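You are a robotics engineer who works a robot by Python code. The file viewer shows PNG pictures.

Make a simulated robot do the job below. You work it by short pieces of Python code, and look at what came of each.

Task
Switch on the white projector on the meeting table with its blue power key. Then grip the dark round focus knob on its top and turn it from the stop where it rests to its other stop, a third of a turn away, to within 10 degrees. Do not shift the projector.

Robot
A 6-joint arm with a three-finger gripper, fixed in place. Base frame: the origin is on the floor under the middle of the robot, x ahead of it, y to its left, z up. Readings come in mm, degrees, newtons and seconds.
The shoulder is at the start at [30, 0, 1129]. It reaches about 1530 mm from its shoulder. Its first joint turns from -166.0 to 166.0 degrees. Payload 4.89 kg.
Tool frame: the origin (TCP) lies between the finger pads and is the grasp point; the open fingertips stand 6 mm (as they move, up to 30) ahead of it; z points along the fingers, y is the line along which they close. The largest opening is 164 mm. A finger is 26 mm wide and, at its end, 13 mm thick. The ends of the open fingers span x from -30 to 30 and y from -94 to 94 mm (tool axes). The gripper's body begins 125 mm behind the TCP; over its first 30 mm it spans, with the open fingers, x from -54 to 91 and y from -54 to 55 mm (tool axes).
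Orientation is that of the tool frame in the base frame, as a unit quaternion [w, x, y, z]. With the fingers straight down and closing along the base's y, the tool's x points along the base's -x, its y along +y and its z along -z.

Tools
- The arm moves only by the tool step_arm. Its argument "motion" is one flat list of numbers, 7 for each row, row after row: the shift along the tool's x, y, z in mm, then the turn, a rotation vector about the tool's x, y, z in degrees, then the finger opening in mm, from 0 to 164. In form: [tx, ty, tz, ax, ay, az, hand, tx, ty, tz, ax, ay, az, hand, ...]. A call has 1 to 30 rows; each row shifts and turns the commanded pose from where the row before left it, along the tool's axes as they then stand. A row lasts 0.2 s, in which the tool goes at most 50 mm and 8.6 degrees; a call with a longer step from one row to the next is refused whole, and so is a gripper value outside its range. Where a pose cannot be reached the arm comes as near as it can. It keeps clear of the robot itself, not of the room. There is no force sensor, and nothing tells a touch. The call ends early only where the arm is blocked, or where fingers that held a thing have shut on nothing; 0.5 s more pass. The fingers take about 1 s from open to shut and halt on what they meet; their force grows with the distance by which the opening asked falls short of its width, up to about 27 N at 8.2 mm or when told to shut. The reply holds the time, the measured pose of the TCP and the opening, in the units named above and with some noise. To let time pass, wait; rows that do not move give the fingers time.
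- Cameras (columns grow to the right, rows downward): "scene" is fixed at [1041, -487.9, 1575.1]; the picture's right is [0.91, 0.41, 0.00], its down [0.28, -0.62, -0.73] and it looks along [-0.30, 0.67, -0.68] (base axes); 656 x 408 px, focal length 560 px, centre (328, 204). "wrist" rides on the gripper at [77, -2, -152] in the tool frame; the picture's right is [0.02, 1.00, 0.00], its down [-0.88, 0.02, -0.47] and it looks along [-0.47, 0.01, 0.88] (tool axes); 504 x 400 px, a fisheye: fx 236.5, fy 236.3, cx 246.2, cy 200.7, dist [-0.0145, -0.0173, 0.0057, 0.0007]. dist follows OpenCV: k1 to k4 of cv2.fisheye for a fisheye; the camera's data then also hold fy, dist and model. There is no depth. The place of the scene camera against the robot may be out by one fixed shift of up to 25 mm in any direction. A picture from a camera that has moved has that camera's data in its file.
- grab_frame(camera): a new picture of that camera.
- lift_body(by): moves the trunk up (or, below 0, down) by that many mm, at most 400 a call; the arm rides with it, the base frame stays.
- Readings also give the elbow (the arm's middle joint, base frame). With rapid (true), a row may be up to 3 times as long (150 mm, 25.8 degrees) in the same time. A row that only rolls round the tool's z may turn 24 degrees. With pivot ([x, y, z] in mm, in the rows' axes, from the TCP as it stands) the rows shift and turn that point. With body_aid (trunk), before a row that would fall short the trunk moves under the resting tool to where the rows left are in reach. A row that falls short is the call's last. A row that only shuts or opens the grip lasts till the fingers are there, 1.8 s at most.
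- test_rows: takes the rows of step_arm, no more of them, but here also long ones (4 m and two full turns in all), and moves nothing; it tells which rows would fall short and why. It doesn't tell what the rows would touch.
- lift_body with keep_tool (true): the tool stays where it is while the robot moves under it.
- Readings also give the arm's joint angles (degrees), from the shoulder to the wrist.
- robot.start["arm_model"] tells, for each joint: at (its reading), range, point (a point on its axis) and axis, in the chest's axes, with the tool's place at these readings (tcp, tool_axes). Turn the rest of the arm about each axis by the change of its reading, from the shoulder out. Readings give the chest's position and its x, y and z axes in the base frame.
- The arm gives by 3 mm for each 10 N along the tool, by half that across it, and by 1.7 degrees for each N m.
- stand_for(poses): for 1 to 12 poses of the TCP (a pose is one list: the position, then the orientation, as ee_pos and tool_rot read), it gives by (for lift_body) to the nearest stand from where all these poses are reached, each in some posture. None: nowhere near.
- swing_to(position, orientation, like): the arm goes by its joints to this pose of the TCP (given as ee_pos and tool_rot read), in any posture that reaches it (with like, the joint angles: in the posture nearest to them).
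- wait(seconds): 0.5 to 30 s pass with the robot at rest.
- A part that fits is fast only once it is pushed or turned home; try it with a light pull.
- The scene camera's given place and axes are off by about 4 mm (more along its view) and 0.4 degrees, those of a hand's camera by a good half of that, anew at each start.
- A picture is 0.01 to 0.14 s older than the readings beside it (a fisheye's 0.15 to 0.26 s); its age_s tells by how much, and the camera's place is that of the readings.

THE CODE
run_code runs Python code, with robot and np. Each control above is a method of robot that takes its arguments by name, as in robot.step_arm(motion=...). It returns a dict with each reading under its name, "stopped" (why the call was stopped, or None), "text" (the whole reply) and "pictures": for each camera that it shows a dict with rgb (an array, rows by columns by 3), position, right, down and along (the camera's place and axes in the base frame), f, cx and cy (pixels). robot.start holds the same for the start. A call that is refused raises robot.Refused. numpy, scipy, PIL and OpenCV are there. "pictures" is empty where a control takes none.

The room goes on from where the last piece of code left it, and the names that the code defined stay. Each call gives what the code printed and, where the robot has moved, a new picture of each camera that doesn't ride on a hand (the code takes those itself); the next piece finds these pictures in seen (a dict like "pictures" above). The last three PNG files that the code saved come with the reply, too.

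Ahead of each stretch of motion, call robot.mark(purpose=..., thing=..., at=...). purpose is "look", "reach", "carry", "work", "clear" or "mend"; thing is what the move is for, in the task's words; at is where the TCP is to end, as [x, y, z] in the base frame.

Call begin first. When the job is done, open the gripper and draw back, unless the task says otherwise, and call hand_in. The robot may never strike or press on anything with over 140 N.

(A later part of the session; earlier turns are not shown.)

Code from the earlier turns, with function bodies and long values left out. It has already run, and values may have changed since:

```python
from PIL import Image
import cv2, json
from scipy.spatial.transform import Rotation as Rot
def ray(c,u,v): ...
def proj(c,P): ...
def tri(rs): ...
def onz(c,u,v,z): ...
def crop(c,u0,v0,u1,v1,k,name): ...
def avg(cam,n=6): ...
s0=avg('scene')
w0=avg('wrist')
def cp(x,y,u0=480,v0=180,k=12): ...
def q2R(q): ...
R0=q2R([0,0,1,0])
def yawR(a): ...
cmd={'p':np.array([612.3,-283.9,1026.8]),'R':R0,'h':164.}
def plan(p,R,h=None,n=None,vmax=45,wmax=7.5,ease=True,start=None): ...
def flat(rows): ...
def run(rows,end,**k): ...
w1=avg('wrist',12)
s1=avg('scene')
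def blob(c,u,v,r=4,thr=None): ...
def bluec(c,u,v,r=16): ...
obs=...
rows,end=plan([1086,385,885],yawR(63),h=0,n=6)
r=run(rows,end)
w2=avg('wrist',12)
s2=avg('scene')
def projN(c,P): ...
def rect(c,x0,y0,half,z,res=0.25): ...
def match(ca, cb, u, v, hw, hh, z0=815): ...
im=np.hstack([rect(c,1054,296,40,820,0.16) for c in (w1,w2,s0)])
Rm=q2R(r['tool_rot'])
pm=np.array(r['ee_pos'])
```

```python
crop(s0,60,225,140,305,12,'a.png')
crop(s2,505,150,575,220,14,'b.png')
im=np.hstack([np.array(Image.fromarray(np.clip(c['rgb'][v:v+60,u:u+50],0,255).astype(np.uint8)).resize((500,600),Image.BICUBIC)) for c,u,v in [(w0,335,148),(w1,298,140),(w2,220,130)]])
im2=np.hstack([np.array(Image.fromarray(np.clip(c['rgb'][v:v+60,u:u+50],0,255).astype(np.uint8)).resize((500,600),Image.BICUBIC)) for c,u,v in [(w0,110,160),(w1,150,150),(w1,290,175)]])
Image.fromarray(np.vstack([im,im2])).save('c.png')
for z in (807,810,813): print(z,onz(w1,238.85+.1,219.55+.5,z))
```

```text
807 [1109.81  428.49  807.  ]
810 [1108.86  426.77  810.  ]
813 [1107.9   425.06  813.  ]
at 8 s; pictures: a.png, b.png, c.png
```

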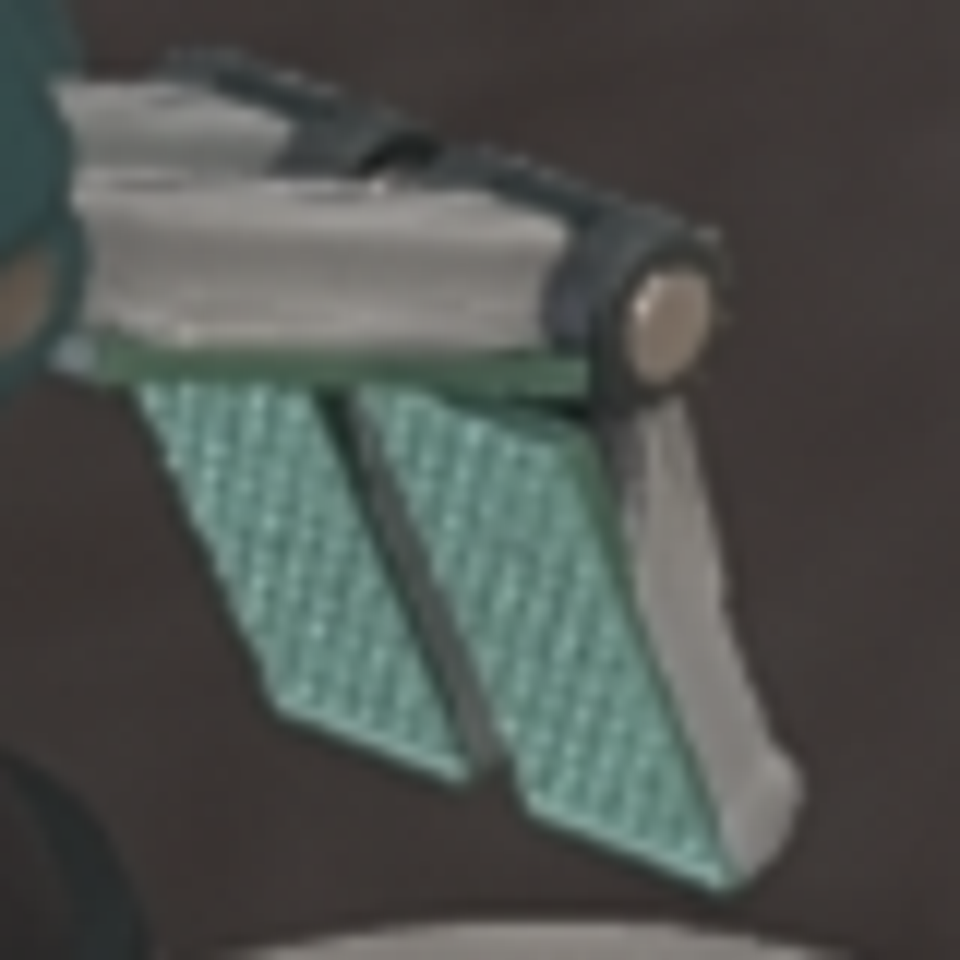

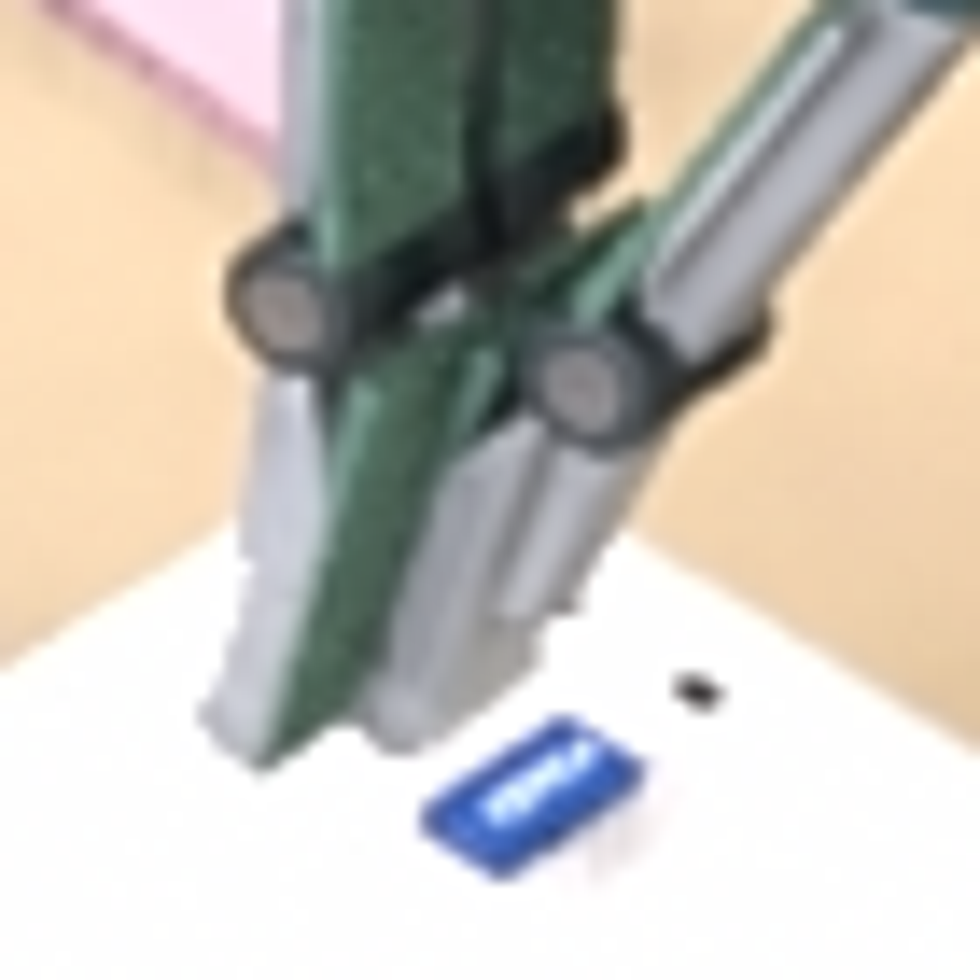

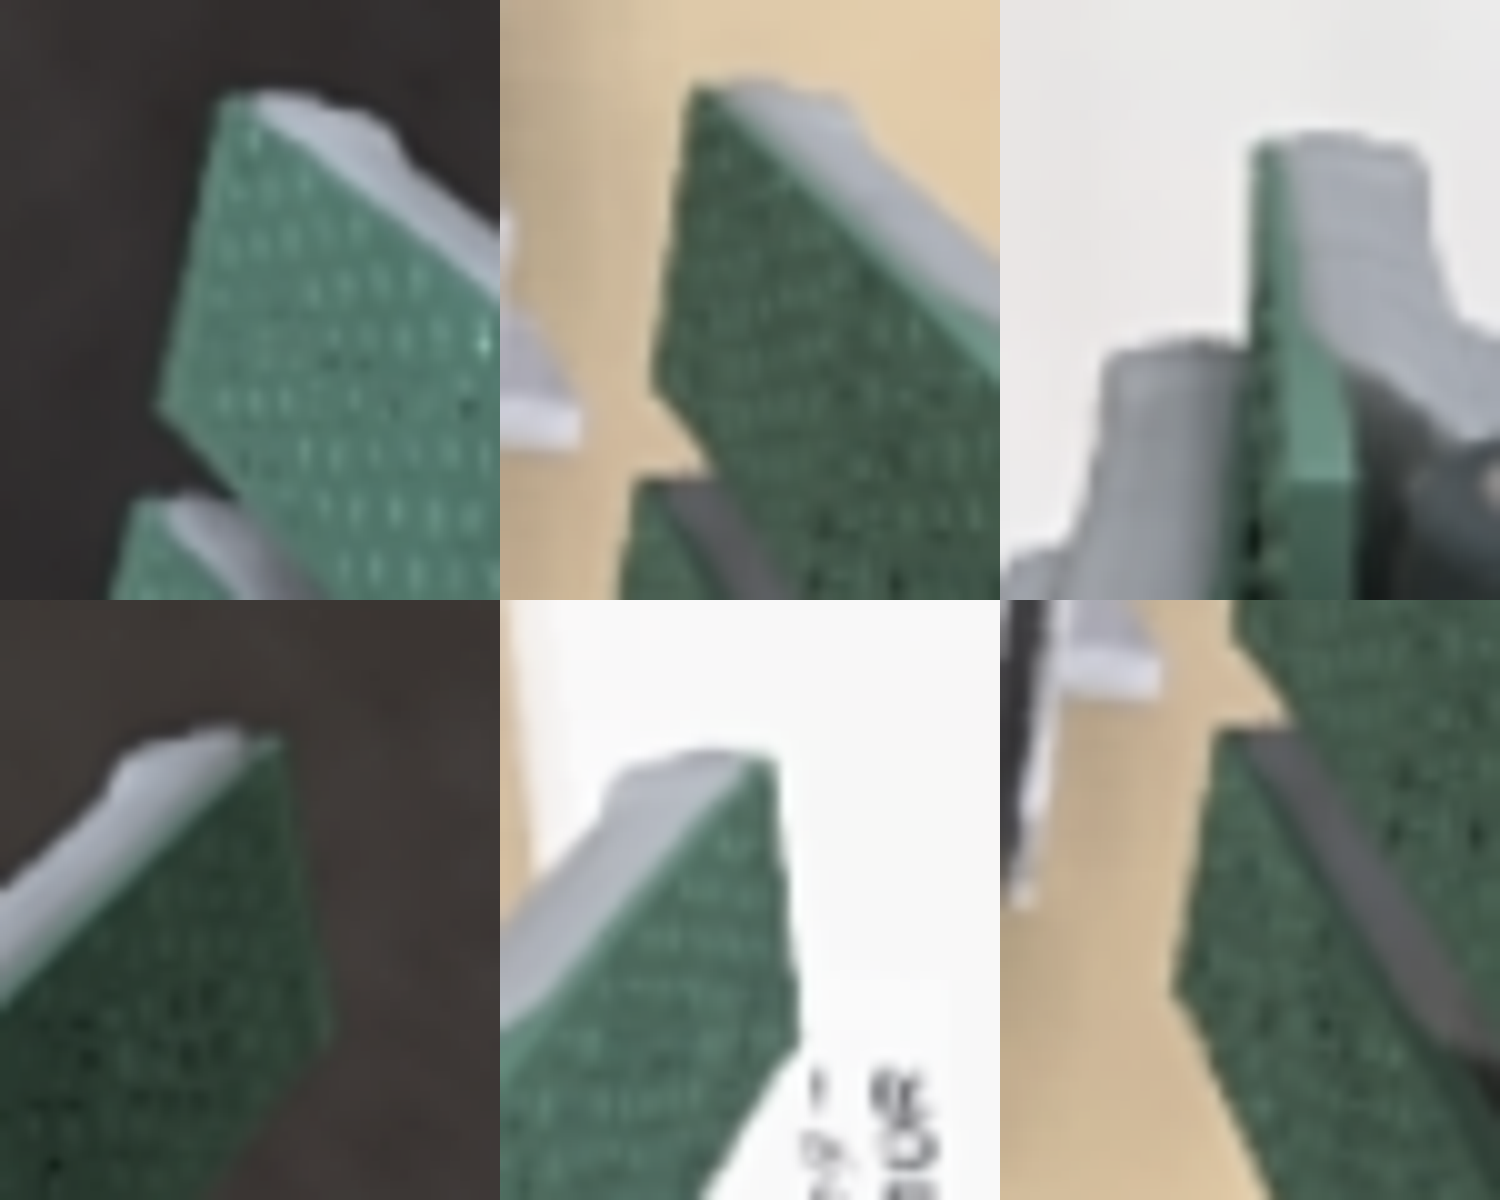

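```python
from scipy.optimize import least_squares
cams={'w0':w0,'w1':w1,'w2':w2,'s':s0}
# tool pose from averaged camera data
cw=robot.start['pictures']['wrist'];Rs=q2R(robot.start['tool_rot'])
def camM(c): return Rot.from_matrix(np.array([c['right'],c['down'],c['along']]).T)
g=[robot.grab_frame(camera='wrist') for _ in range(8)]
print(g[0].keys())
Rtc=Rs.inv()*camM(cw); ptc=Rs.inv().apply(cw['position']-np.array(robot.start['ee_pos']))
print(ptc)
def toolpose(c):
    R=camM(c)*Rtc.inv(); return c['position']-R.apply(ptc),R
for k in ('w0','w1','w2'): print(toolpose(cams[k])[0])
FX={'A':(30,1),'B':(4,1),'C':(-4,1),'D':(-30,1),'E':(13,-1),'F':(-13,-1)}
fo=[('w0','w0','A',356.7,157.2),('w0','w0','B',350.1,188.5),('w0','w0','C',348.1,197.5),('w0','w0','D',341.5,225),('w0','w0','E',137.7,173.1),('w0','w0','F',143,203),
('w1','w1','A',316.7,147.9),('w1','w1','B',312.5,178.3),('w1','w1','C',311,187.5),('w1','w1','D',306.5,213.5),('w1','w1','E',177,165),('w1','w1','F',179.7,193.5),('w2','w2','A',244.7,143.7),
('s','w0','D',*cp(730,895,60,225)),('s','w0','C',*cp(528,812,60,225)),('s','w0','B',*cp(468,785,60,225)),('s','w0','A',*cp(275,708,60,225)),
('s','w1','A',*cp(150,598,460,90,7)),('s','w1','D',*cp(297,507,460,90,7)),('s','w2','A',*cp(262,772,505,150,14))]
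op={'w0':163.6,'w1':108.9,'w2':0}
po=[('led1','s',544.11,192.49),('led1','w1',254.12,240.48),('led2','s',554.37,198.94),('led2','w1',238.3,239.91),
('key','s',*cp(762,312)),('key','w1',*cp(391,368,215,198,16)),('key','w0',*cp(184,822,400,130,5))]
for n,X,sp in [('2.5',[1078.77,297.15,807.17],(413,815)),('3.5',[1056.93,282.76,808],(266,830)),('1.5',[1078.71,323.13,807.33],(438,708)),('proj',[1177.21,399.03,805.73],None),('ptr',[1061.83,311.67,826.85],None)]:
    for k in ('w1','w2'): po.append((n,k,*proj(cams[k],X)))
    if sp: po.append((n,'s',*cp(*sp)))
po+=[('pBL','s',359,227),('pBL','w0',*cp(222,350,400,130,5)),('pBL','w1',*cp(1163,188,0,0,3)),('pBL','w2',*cp(1233,83,0,0,3)),
('pTL','s',319.5,171),('pTL','w0',*cp(402,138,400,130,5)),('pTL','w1',*cp(1363,337,0,0,3)),
('pBR','s',473.5,188),('pBR','w0',*cp(291,582,400,130,5)),('pBR','w1',*cp(1212,680,0,0,3)),('pBR','w2',*cp(1066,576,0,0,3))]
po=[p for p in po if not(p[0]=='pBR' and p[1]=='w1')]
names=sorted({p[0] for p in po})
X0={n:tri([ray(cams[k],u,v) for m,k,u,v in po if m==n])[0] for n in names}
def adj(c,d):
    c=dict(c);M=camM(c); c['position']=c['position']+M.apply(d[:3]); A=(M*Rot.from_rotvec(np.radians(d[3:6]))).as_matrix()
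    c['right'],c['down'],c['along']=A.T; return c
def res(x):
    C={k:adj(c,x[6:12] if k=='s' else x[:6]) for k,c in cams.items()}
    zt=dict(zip(('w0','w1','w2'),x[12:15]));P=dict(zip(names,x[16:].reshape(-1,3)));o=[]
    for k,t,f,u,v in fo:
        p,R=toolpose(cams[t]);o+=list((proj(C[k],p+R.apply([FX[f][0],FX[f][1]*(op[t]/2+x[15]),zt[t]]))-(u,v))/.6)
    for n,k,u,v in po:o+=list((proj(C[k],P[n])-(u,v))/(.7 if n[:2] in('pB','pT') else .35))
    o+=list(x[:3]/2.5)+list(x[3:6]/.25)+list(x[6:9]/14)+list(x[9:12]/.4)+[(x[12]-6)/1,x[15]/1]
    zs=np.array([P[n][2] for n in('2.5','3.5','1.5','proj')]);o+=list((zs-zs.mean())/.3)+[(P[n][2]-zs.mean()-.5)/.7 for n in('led1','led2')]
    zs=np.array([P[n][2] for n in('pBL','pTL','pBR')]);o+=list((zs-zs.mean())/.3)
    return np.array(o)
sol=least_squares(res,np.r_[np.zeros(12),6,25,27,0,np.concatenate([X0[n] for n in names])])
x=sol.x;sd=np.sqrt(np.diag(np.linalg.inv(sol.jac.T@sol.jac)))
print(x[:16],sd[:16],np.sqrt(np.mean(sol.fun**2)),np.abs(sol.fun).max())
for n,p,e in zip(names,x[16:].reshape(-1,3),sd[16:].reshape(-1,3)):print(n,p,e)
dw,dsn=x[:6].copy(),x[6:12].copy()
```

```text
dict_keys(['stopped', 'text', 'taken', 'pictures'])
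[  77.6   -0.9 -152.8]
[ 612.3 -283.9 1026.8]
[1051.18  330.25  949.11]
[1086.75  384.98  885.06]
[ 0.45  0.7   3.87 -0.2  -0.15  0.02 13.01 -6.17 -6.2  -0.31 -0.18  0.24
  5.52 22.64 24.74  0.04] [0.36 0.61 1.03 0.14 0.09 0.08 3.5  2.84 1.92 0.17 0.19 0.12 0.93 1.09
 1.64 0.29] 0.5651281809672704 2.161192894442528
1.5 [1080.23  325.95  803.41] [0.39 0.46 1.38]
2.5 [1080.31  299.98  803.51] [0.4  0.47 1.37]
3.5 [1058.69  285.73  803.68] [0.4  0.48 1.37]
key [1111.04  429.8   809.14] [0.7  1.24 2.05]
led1 [1108.01  476.89  804.09] [0.63 1.08 1.52]
led2 [1130.01  465.04  804.12] [0.66 1.05 1.51]
pBL [768.08 309.18 718.53] [1.16 0.9  1.85]
pBR [963.15 532.69 718.54] [1.04 1.59 1.88]
pTL [611.61 446.94 718.55] [1.59 1.58 1.87]
proj [1178.78  401.69  803.55] [0.66 0.63 1.4 ]
ptr [1063.2   314.48  825.1 ] [0.41 0.43 2.55]
at 8 s; pictures: none, as the robot has not moved
```

```python
def curve(ctrl,R1=None,h=None,n=8,hfun=None,rfun=None):
    # Bezier path from the commanded pose, eased; turns on the way
    from math import comb
    P=np.array([cmd['p']]+[np.array(c,float) for c in ctrl]);m=len(P)-1
    Ra=cmd['R'];R1=Ra if R1 is None else R1;h0=cmd['h'];h=h0 if h is None else h
    rv=(Ra.inv()*R1).as_rotvec();t=np.arange(n+1)/n;s=3*t**2-2*t**3
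    pts=[sum(comb(m,j)*u**j*(1-u)**(m-j)*P[j] for j in range(m+1)) for u in s]
    sr=s if rfun is None else np.array([rfun(a) for a in t])
    rows=[]
    for i in range(n):
        Ri=Ra*Rot.from_rotvec(rv*sr[i]);f=t[i+1] if hfun is None else hfun(t[i+1])
        rows.append(list(Ri.inv().apply(pts[i+1]-pts[i]))+list(np.degrees(rv*(sr[i+1]-sr[i])))+[h0+(h-h0)*f])
    return rows,{'p':P[-1],'R':R1,'h':h}
robot.mark(purpose='reach',thing='blue power key',at=[1111,430,841])
r=run(*curve([[1111,430,868],[1111,430,841]],n=5))
w3=avg('wrist',12); s3=avg('scene')
print(toolpose(w3)[0])
crop(w3,0,0,504,400,3,'a.png')
crop(w3,205,120,285,200,12,'b.png')
crop(s3,505,160,575,230,14,'c.png')
```

```text
t: 9.2
ee_pos: [1109.4, 429.8, 841.0]
tool_rot: [0.001, -0.521, 0.853, 0.0]
opening: 0.0
joint angles: [-21.7, 69.2, 0.0, 111.5, 0.0, 90.0, -41.2]
elbow: [546.0, 206.4, 1338.1]
joints allow a turn about the tool's z of: [210.0, -130.0]
trunk travel left (down, up): [-176.0, 214.0]
chest position: [0.2, -0.2, 1129.0]
chest axes: [[1.0, 0.0, 0.0001], [0.0, 1.0, 0.0], [-0.0001, 0.0, 1.0]]
stopped None cmd [1111.  430.  841.] roterr [ 0.06 -0.1  -0.17]
[1112.08  431.67  841.  ]
at 9 s; pictures: scene, a.png, b.png, c.png
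```

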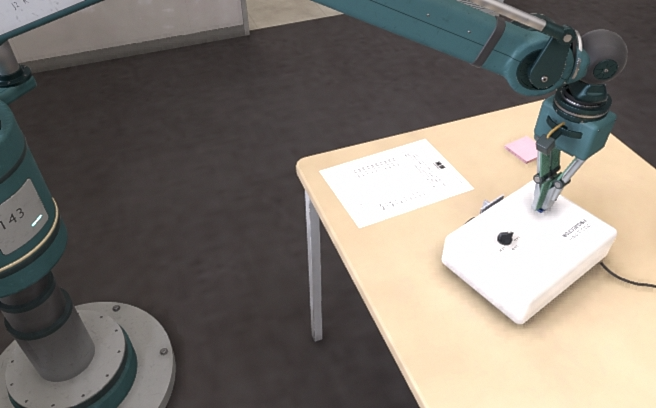

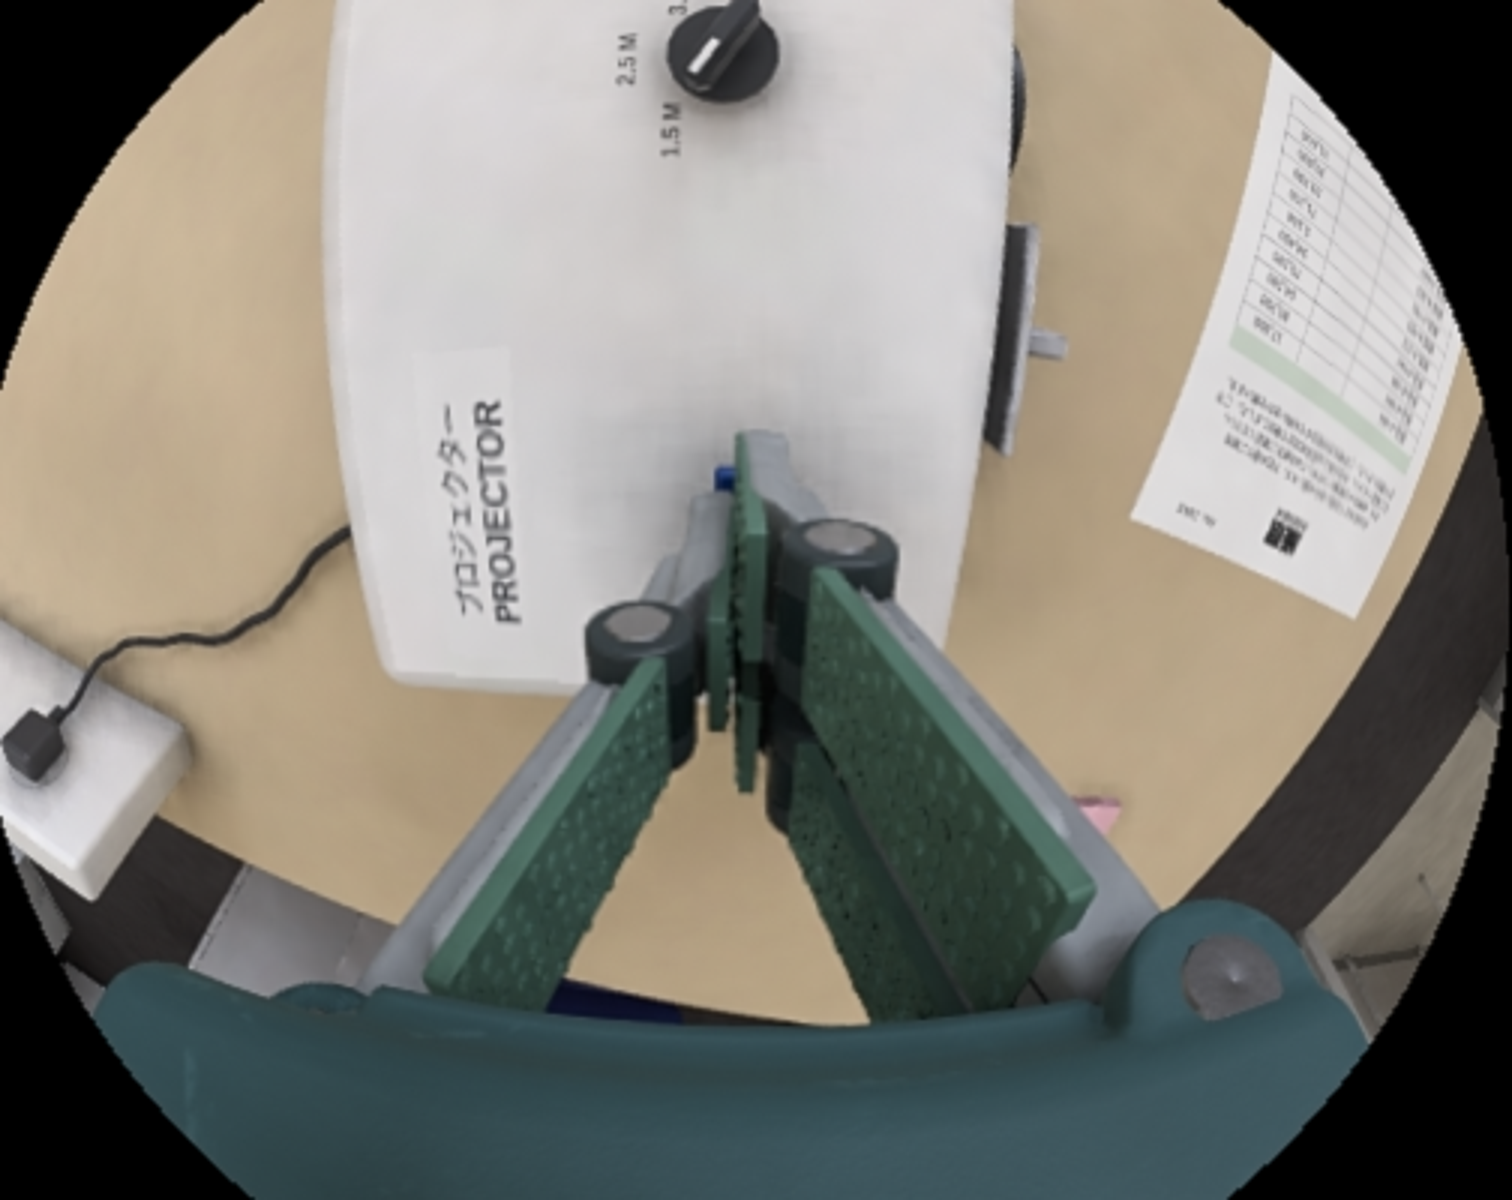

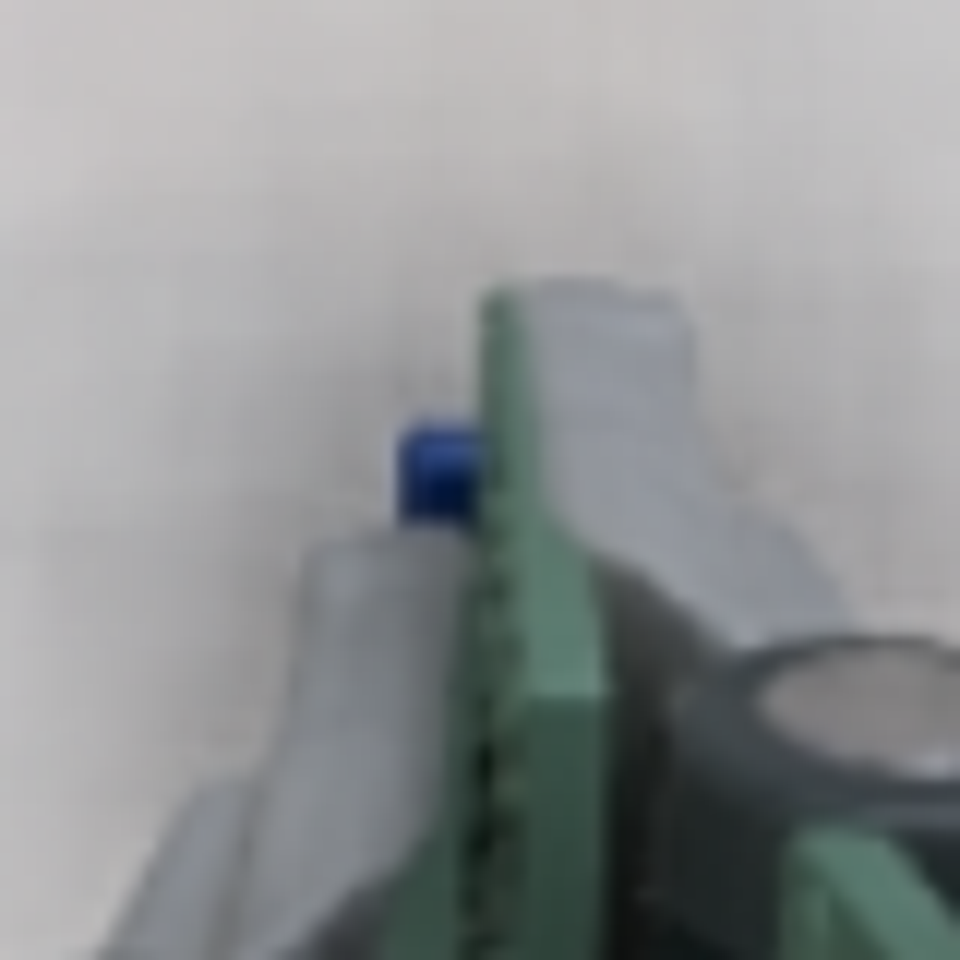

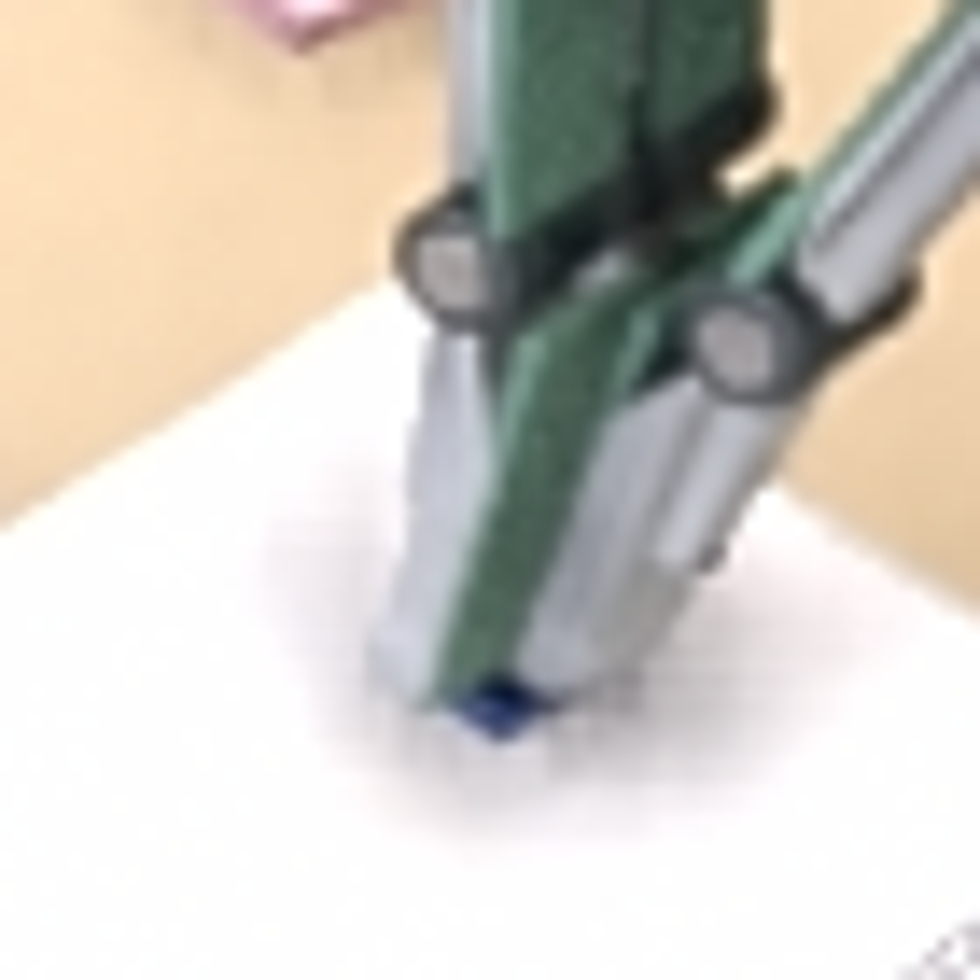

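```python
cams['w3']=w3; op['w3']=0
for n,a in [('2.5',(212,81,5,10)),('1.5',(224.5,104,4,8)),('proj',(180,205,7,21))]:
    b,(X,e)=match(w2,w3,*a,z0=806); print(n,b,X,e)
    po.append((n,'w3',*(proj(w3,onz(w2,a[0],a[1],806))+b[1:])))
b,(X,e)=match(w2,w3,233.7,86,4,5,z0=826);print(b,X,e);po.append(('ptr','w3',*(proj(w3,onz(w2,233.7,86,826))+b[1:])))
po.append(('pBR','w3',*cp(1130,519,0,0,3)))
# key's near corner, base edge
po+=[('kc','w3',*cp(398,424,205,120,12)),('kc','w1',*cp(305,190,215,198,16)),('kc','s',*cp(730,396))]
fo+=[('s','w3','A',*cp(428,716,505,160,14))]
names=sorted({p[0] for p in po})
X0={n:tri([ray(cams[k],u,v) for m,k,u,v in po if m==n])[0] for n in names}
CP={'w0':(np.array([612.3,-283.9,1026.8]),R0),'w1':(np.array([1050,330,950.]),yawR(63)),'w2':(np.array([1086,385,885.]),yawR(63)),'w3':(np.array([1111,430,841.]),yawR(63))}
WK=list(CP)
def camat(c,p,R):
    c=dict(c);c['position']=p+R.apply(ptc);c['right'],c['down'],c['along']=(R*Rtc).as_matrix().T;return c
TP={k:toolpose(cams[k]) for k in WK}
for k in WK: print(k,TP[k][0]-CP[k][0],np.degrees((TP[k][1]*CP[k][1].inv()).as_rotvec()))
def unpack(x):
    T={k:(TP[k][0]+x[16+6*i:19+6*i],Rot.from_rotvec(np.radians(x[19+6*i:22+6*i]))*TP[k][1]) for i,k in enumerate(WK)}
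    C={k:adj(camat(cams[k],*T[k]),x[:6]) for k in WK};C['s']=adj(s0,x[6:12])
    return T,C,dict(zip(names,x[16+6*len(WK):].reshape(-1,3)))
def res(x):
    T,C,P=unpack(x);zt=dict(zip(('w0','w1','w2','w3'),x[[12,13,14,14]]));o=[]
    for k,t,f,u,v in fo:
        p,R=T[t];o+=list((proj(C[k],p+R.apply([FX[f][0],FX[f][1]*(op[t]/2+x[15]),zt[t]]))-(u,v))/.5)
    for n,k,u,v in po:o+=list((proj(C[k],P[n])-(u,v))/(.7 if n[:2] in('pB','pT') else .3))
    o+=list(x[:3]/2.5)+list(x[3:6]/.25)+list(x[6:9]/14)+list(x[9:12]/.4)+[(x[12]-6)/.7,x[15]/1]
    for i in range(len(WK)): o+=list(x[16+6*i:19+6*i]/.8)+list(x[19+6*i:22+6*i]/.15)
    zs=np.array([P[n][2] for n in('2.5','3.5','1.5','proj')]);o+=list((zs-zs.mean())/.3)+[(P[n][2]-zs.mean()-.5)/.7 for n in('led1','led2','kc')]
    zs=np.array([P[n][2] for n in('pBL','pTL','pBR')]);o+=list((zs-zs.mean())/.3)
    return np.array(o)
sol=least_squares(res,np.r_[x[:16],np.zeros(6*len(WK)),np.concatenate([X0[n] for n in names])])
x=sol.x;sd=np.sqrt(np.diag(np.linalg.inv(sol.jac.T@sol.jac)))
print(x[:16],sd[:16],np.sqrt(np.mean(sol.fun**2)),np.abs(sol.fun).max());print(x[16:40].reshape(4,6))
T,C,P=unpack(x)
for n,e in zip(names,sd[40:].reshape(-1,3)):print(n,P[n],e)
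crop(w3,200,0,280,60,14,'a.png')
```

```text
2.5 [0.92 1.3  1.8 ] [1079.32  296.67  799.56] [0.5, 0.5]
1.5 [0.94 1.1  2.1 ] [1079.27  323.61  798.71] [0.4, 0.4]
proj [0.92 1.3  2.  ] [1185.31  404.31  791.05] [0.1, 0.1]
[0.97 1.3  1.2 ] [1061.75  311.72  822.8 ] [0.5, 0.5]
w0 [-0. -0.  0.] [-0. -0. -0.]
w1 [ 1.18  0.25 -0.89] [ 0.16 -0.19 -0.2 ]
w2 [ 0.75 -0.02  0.06] [-0.09  0.06 -0.24]
w3 [1.08 1.67 0.  ] [ 0.16 -0.02 -0.16]
[ 0.57  0.27  3.92 -0.3  -0.17 -0.05 13.01 -6.09 -5.83 -0.33 -0.18  0.22
  5.76 22.96 26.08  0.06] [0.52 0.57 0.82 0.15 0.14 0.08 3.47 2.97 2.17 0.18 0.19 0.12 0.67 0.83
 1.22 0.25] 0.5700254213316336 2.7062237362179076
[[ 0.14  0.02 -0.13 -0.05 -0.01  0.  ]
 [-0.5   0.22  0.19  0.06  0.   -0.03]
 [ 0.06  0.7   0.06  0.08  0.03  0.01]
 [ 0.26 -0.95 -0.14 -0.05 -0.02 -0.01]]
1.5 [1080.37  326.87  802.32] [0.57 0.6  1.23]
2.5 [1080.4   300.77  802.48] [0.58 0.62 1.22]
3.5 [1058.72  286.4   802.73] [0.59 0.62 1.22]
kc [1110.34  412.76  803.71] [0.63 0.76 1.36]
key [1111.11  430.98  808.15] [0.79 1.28 1.82]
led1 [1108.05  478.39  803.  ] [0.78 1.18 1.39]
led2 [1130.13  466.48  803.07] [0.8  1.14 1.38]
pBL [767.85 309.83 717.5 ] [1.27 1.17 1.91]
pBR [962.85 534.41 717.51] [1.04 1.64 1.93]
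pTL [611.23 447.55 717.52] [1.76 1.95 1.93]
proj [1179.3   402.99  802.55] [0.82 0.75 1.26]
ptr [1063.24  315.15  824.04] [0.55 0.58 1.45]
at 9 s; pictures: a.png
```

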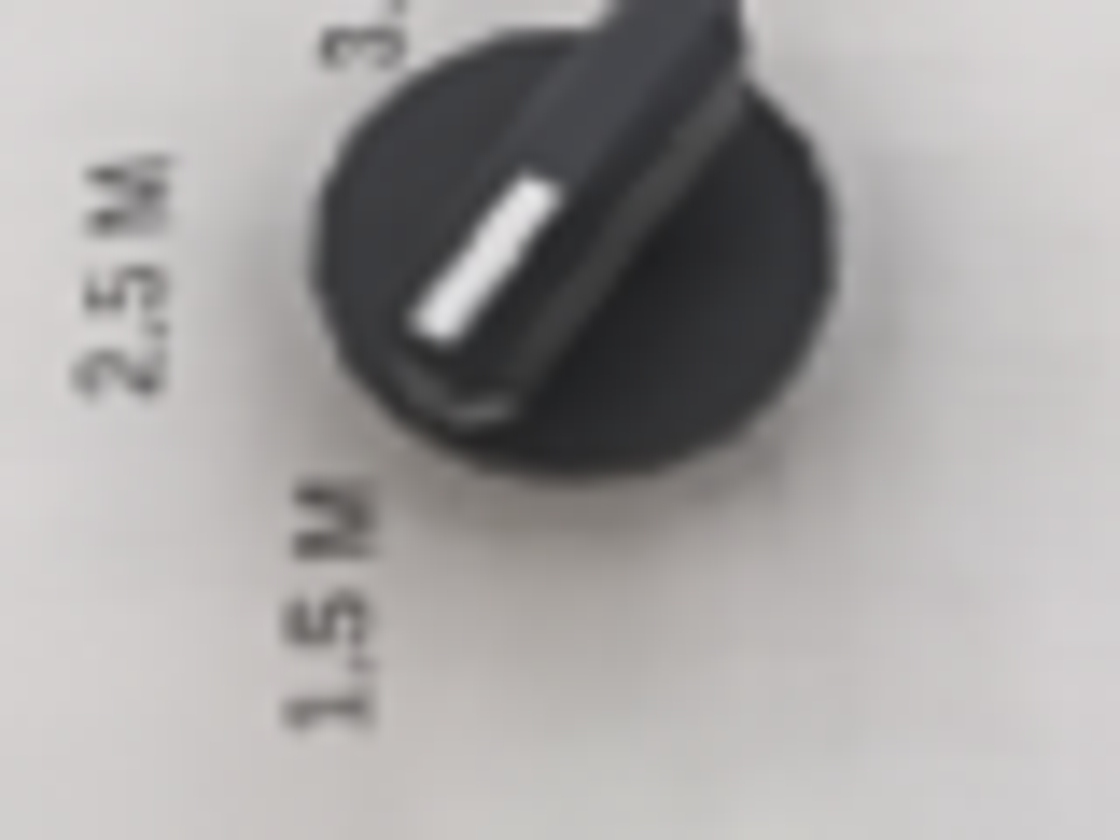

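```python
robot.mark(purpose='work',thing='blue power key',at=[1111,430,826])
r=run(*plan([1111,430,826],yawR(63),n=4))
w4=avg('wrist',4); s4=avg('scene',4)
print(toolpose(w4)[0])
crop(w4,0,0,504,400,3,'a.png')
crop(w4,205,120,285,200,12,'b.png')
crop(s4,505,160,575,230,14,'c.png')
```

```text
t: 10.1
ee_pos: [1109.9, 429.3, 833.2]
tool_rot: [0.001, -0.522, 0.853, 0.0]
opening: 0.0
joint angles: [-21.7, 69.7, 0.0, 112.0, 0.1, 90.0, -41.3]
elbow: [545.2, 206.8, 1336.3]
joints allow a turn about the tool's z of: [210.0, -130.0]
trunk travel left (down, up): [-176.0, 214.0]
chest position: [-1.0, -0.8, 1129.9]
chest axes: [[1.0, 0.0, 0.0007], [0.0, 1.0, 0.0003], [-0.0007, -0.0003, 1.0]]
stopped None cmd [1111.  430.  826.] roterr [ 0.06 -0.1  -0.07]
[1112.75  430.4   833.9 ]
at 10 s; pictures: scene, a.png, b.png, c.png
```

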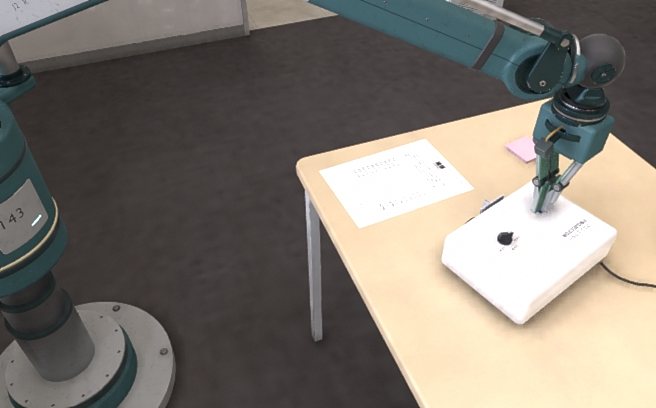

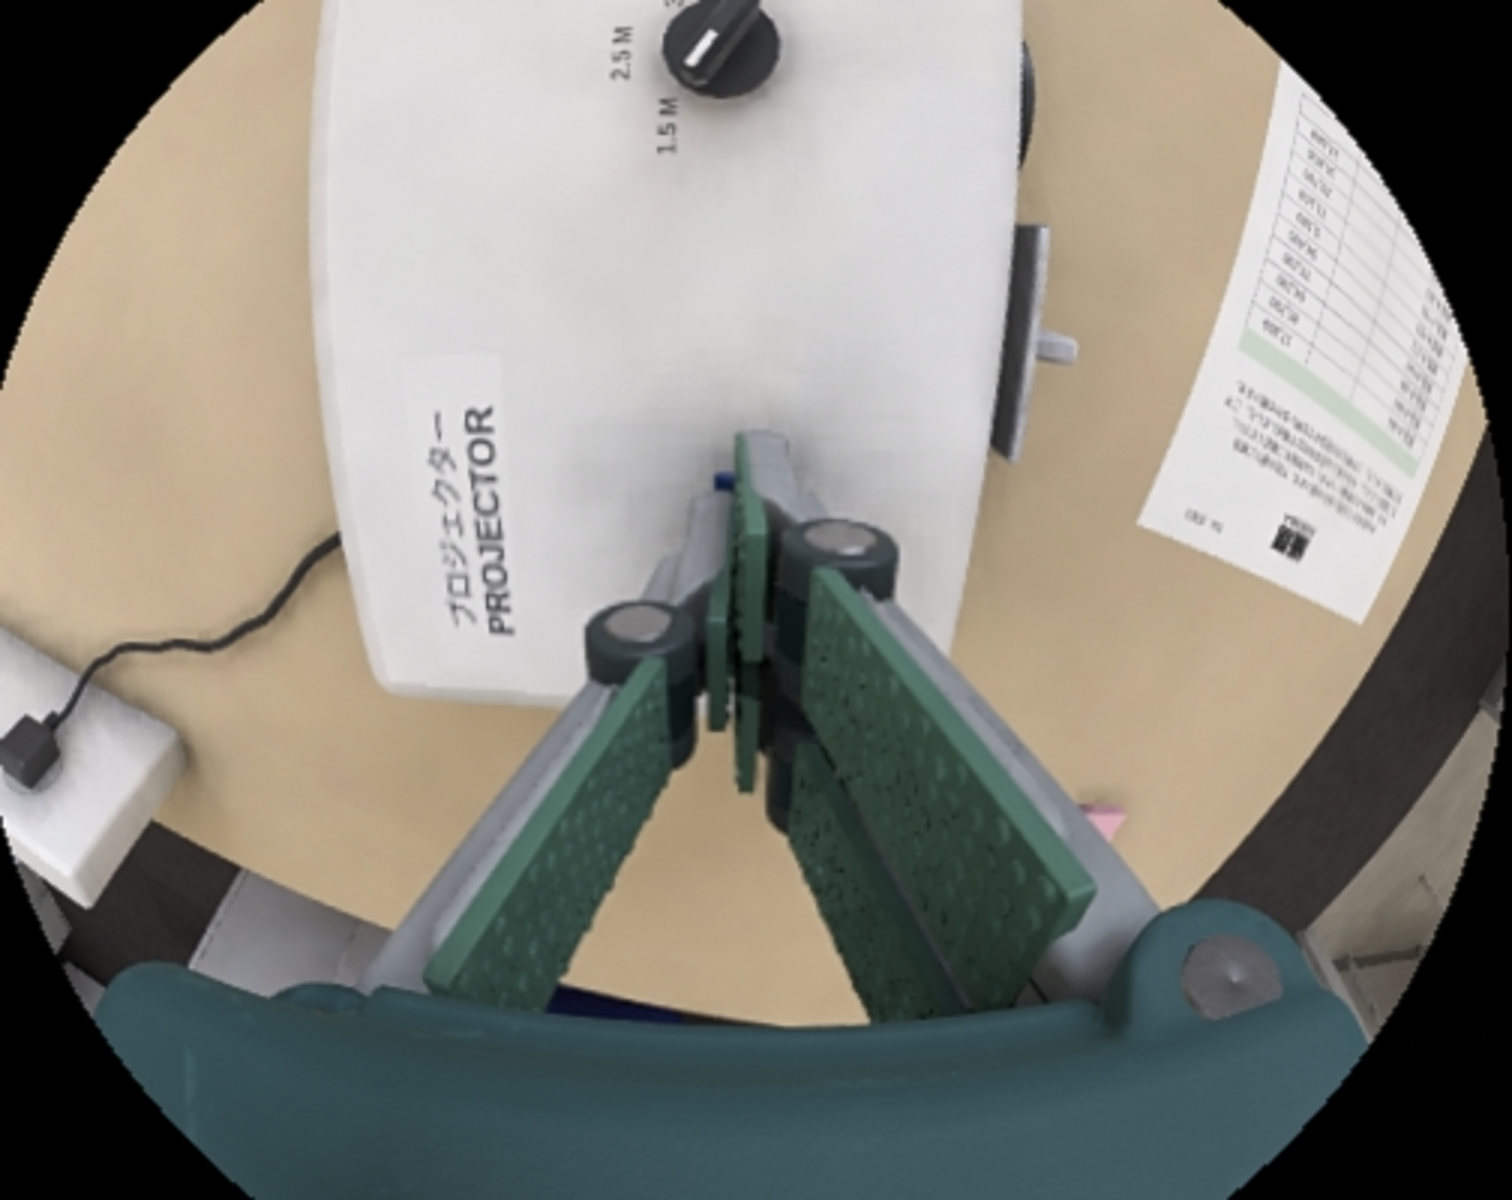

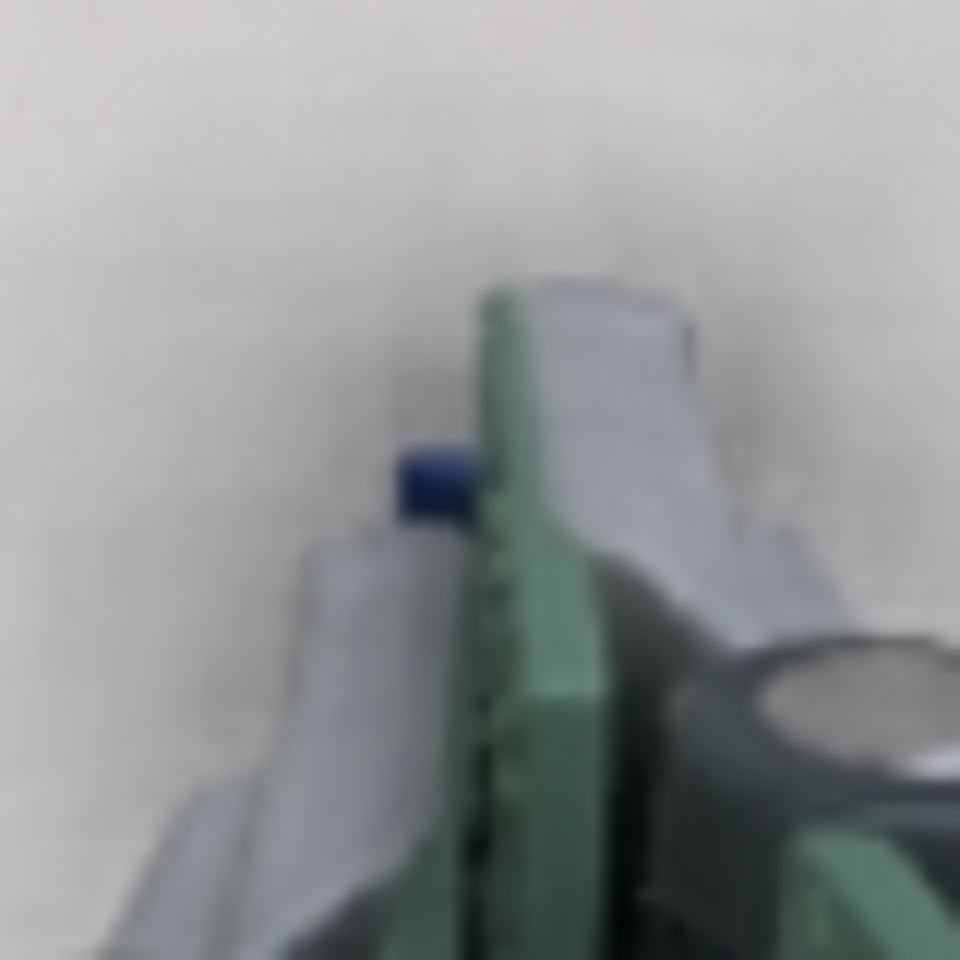

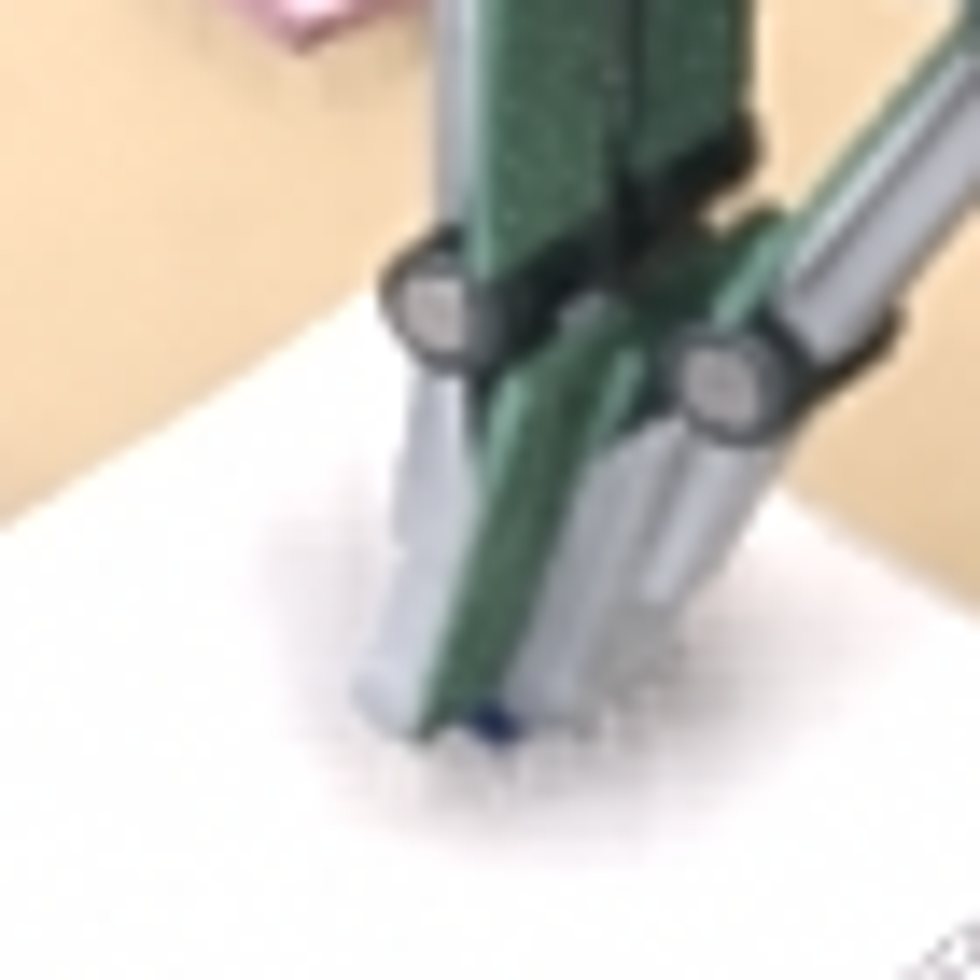

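```python
robot.mark(purpose='clear',thing='blue power key',at=[1092,385,880])
r=run(*curve([[1111,430,876],[1092,385,880]],R1=yawR(50),h=36,n=6,hfun=lambda t:np.clip((t-.34)/.66,0,1),rfun=lambda t:np.clip((t-.34)/.66,0,1)))
w5=avg('wrist',8); s5=avg('scene',4)
print(toolpose(w5)[0])
crop(w5,0,0,504,400,3,'a.png')
crop(s5,425,130,635,340,5,'c.png')
```

```text
t: 11.8
ee_pos: [1090.8, 384.6, 878.9]
tool_rot: [0.002, -0.424, 0.906, 0.001]
opening: 36.4
joint angles: [-19.9, 62.8, 0.0, 113.9, 0.1, 89.8, -30.2]
elbow: [526.2, 177.7, 1399.9]
joints allow a turn about the tool's z of: [200.0, -140.0]
trunk travel left (down, up): [-176.0, 214.0]
chest position: [1.2, -0.8, 1128.4]
chest axes: [[1.0, -0.0001, -0.0002], [0.0001, 1.0, -0.0001], [0.0002, 0.0001, 1.0]]
stopped None cmd [1092.  385.  880.] roterr [ 0.2  -0.16  0.16]
[1092.48  386.19  879.48]
at 12 s; pictures: scene, a.png, c.png
```

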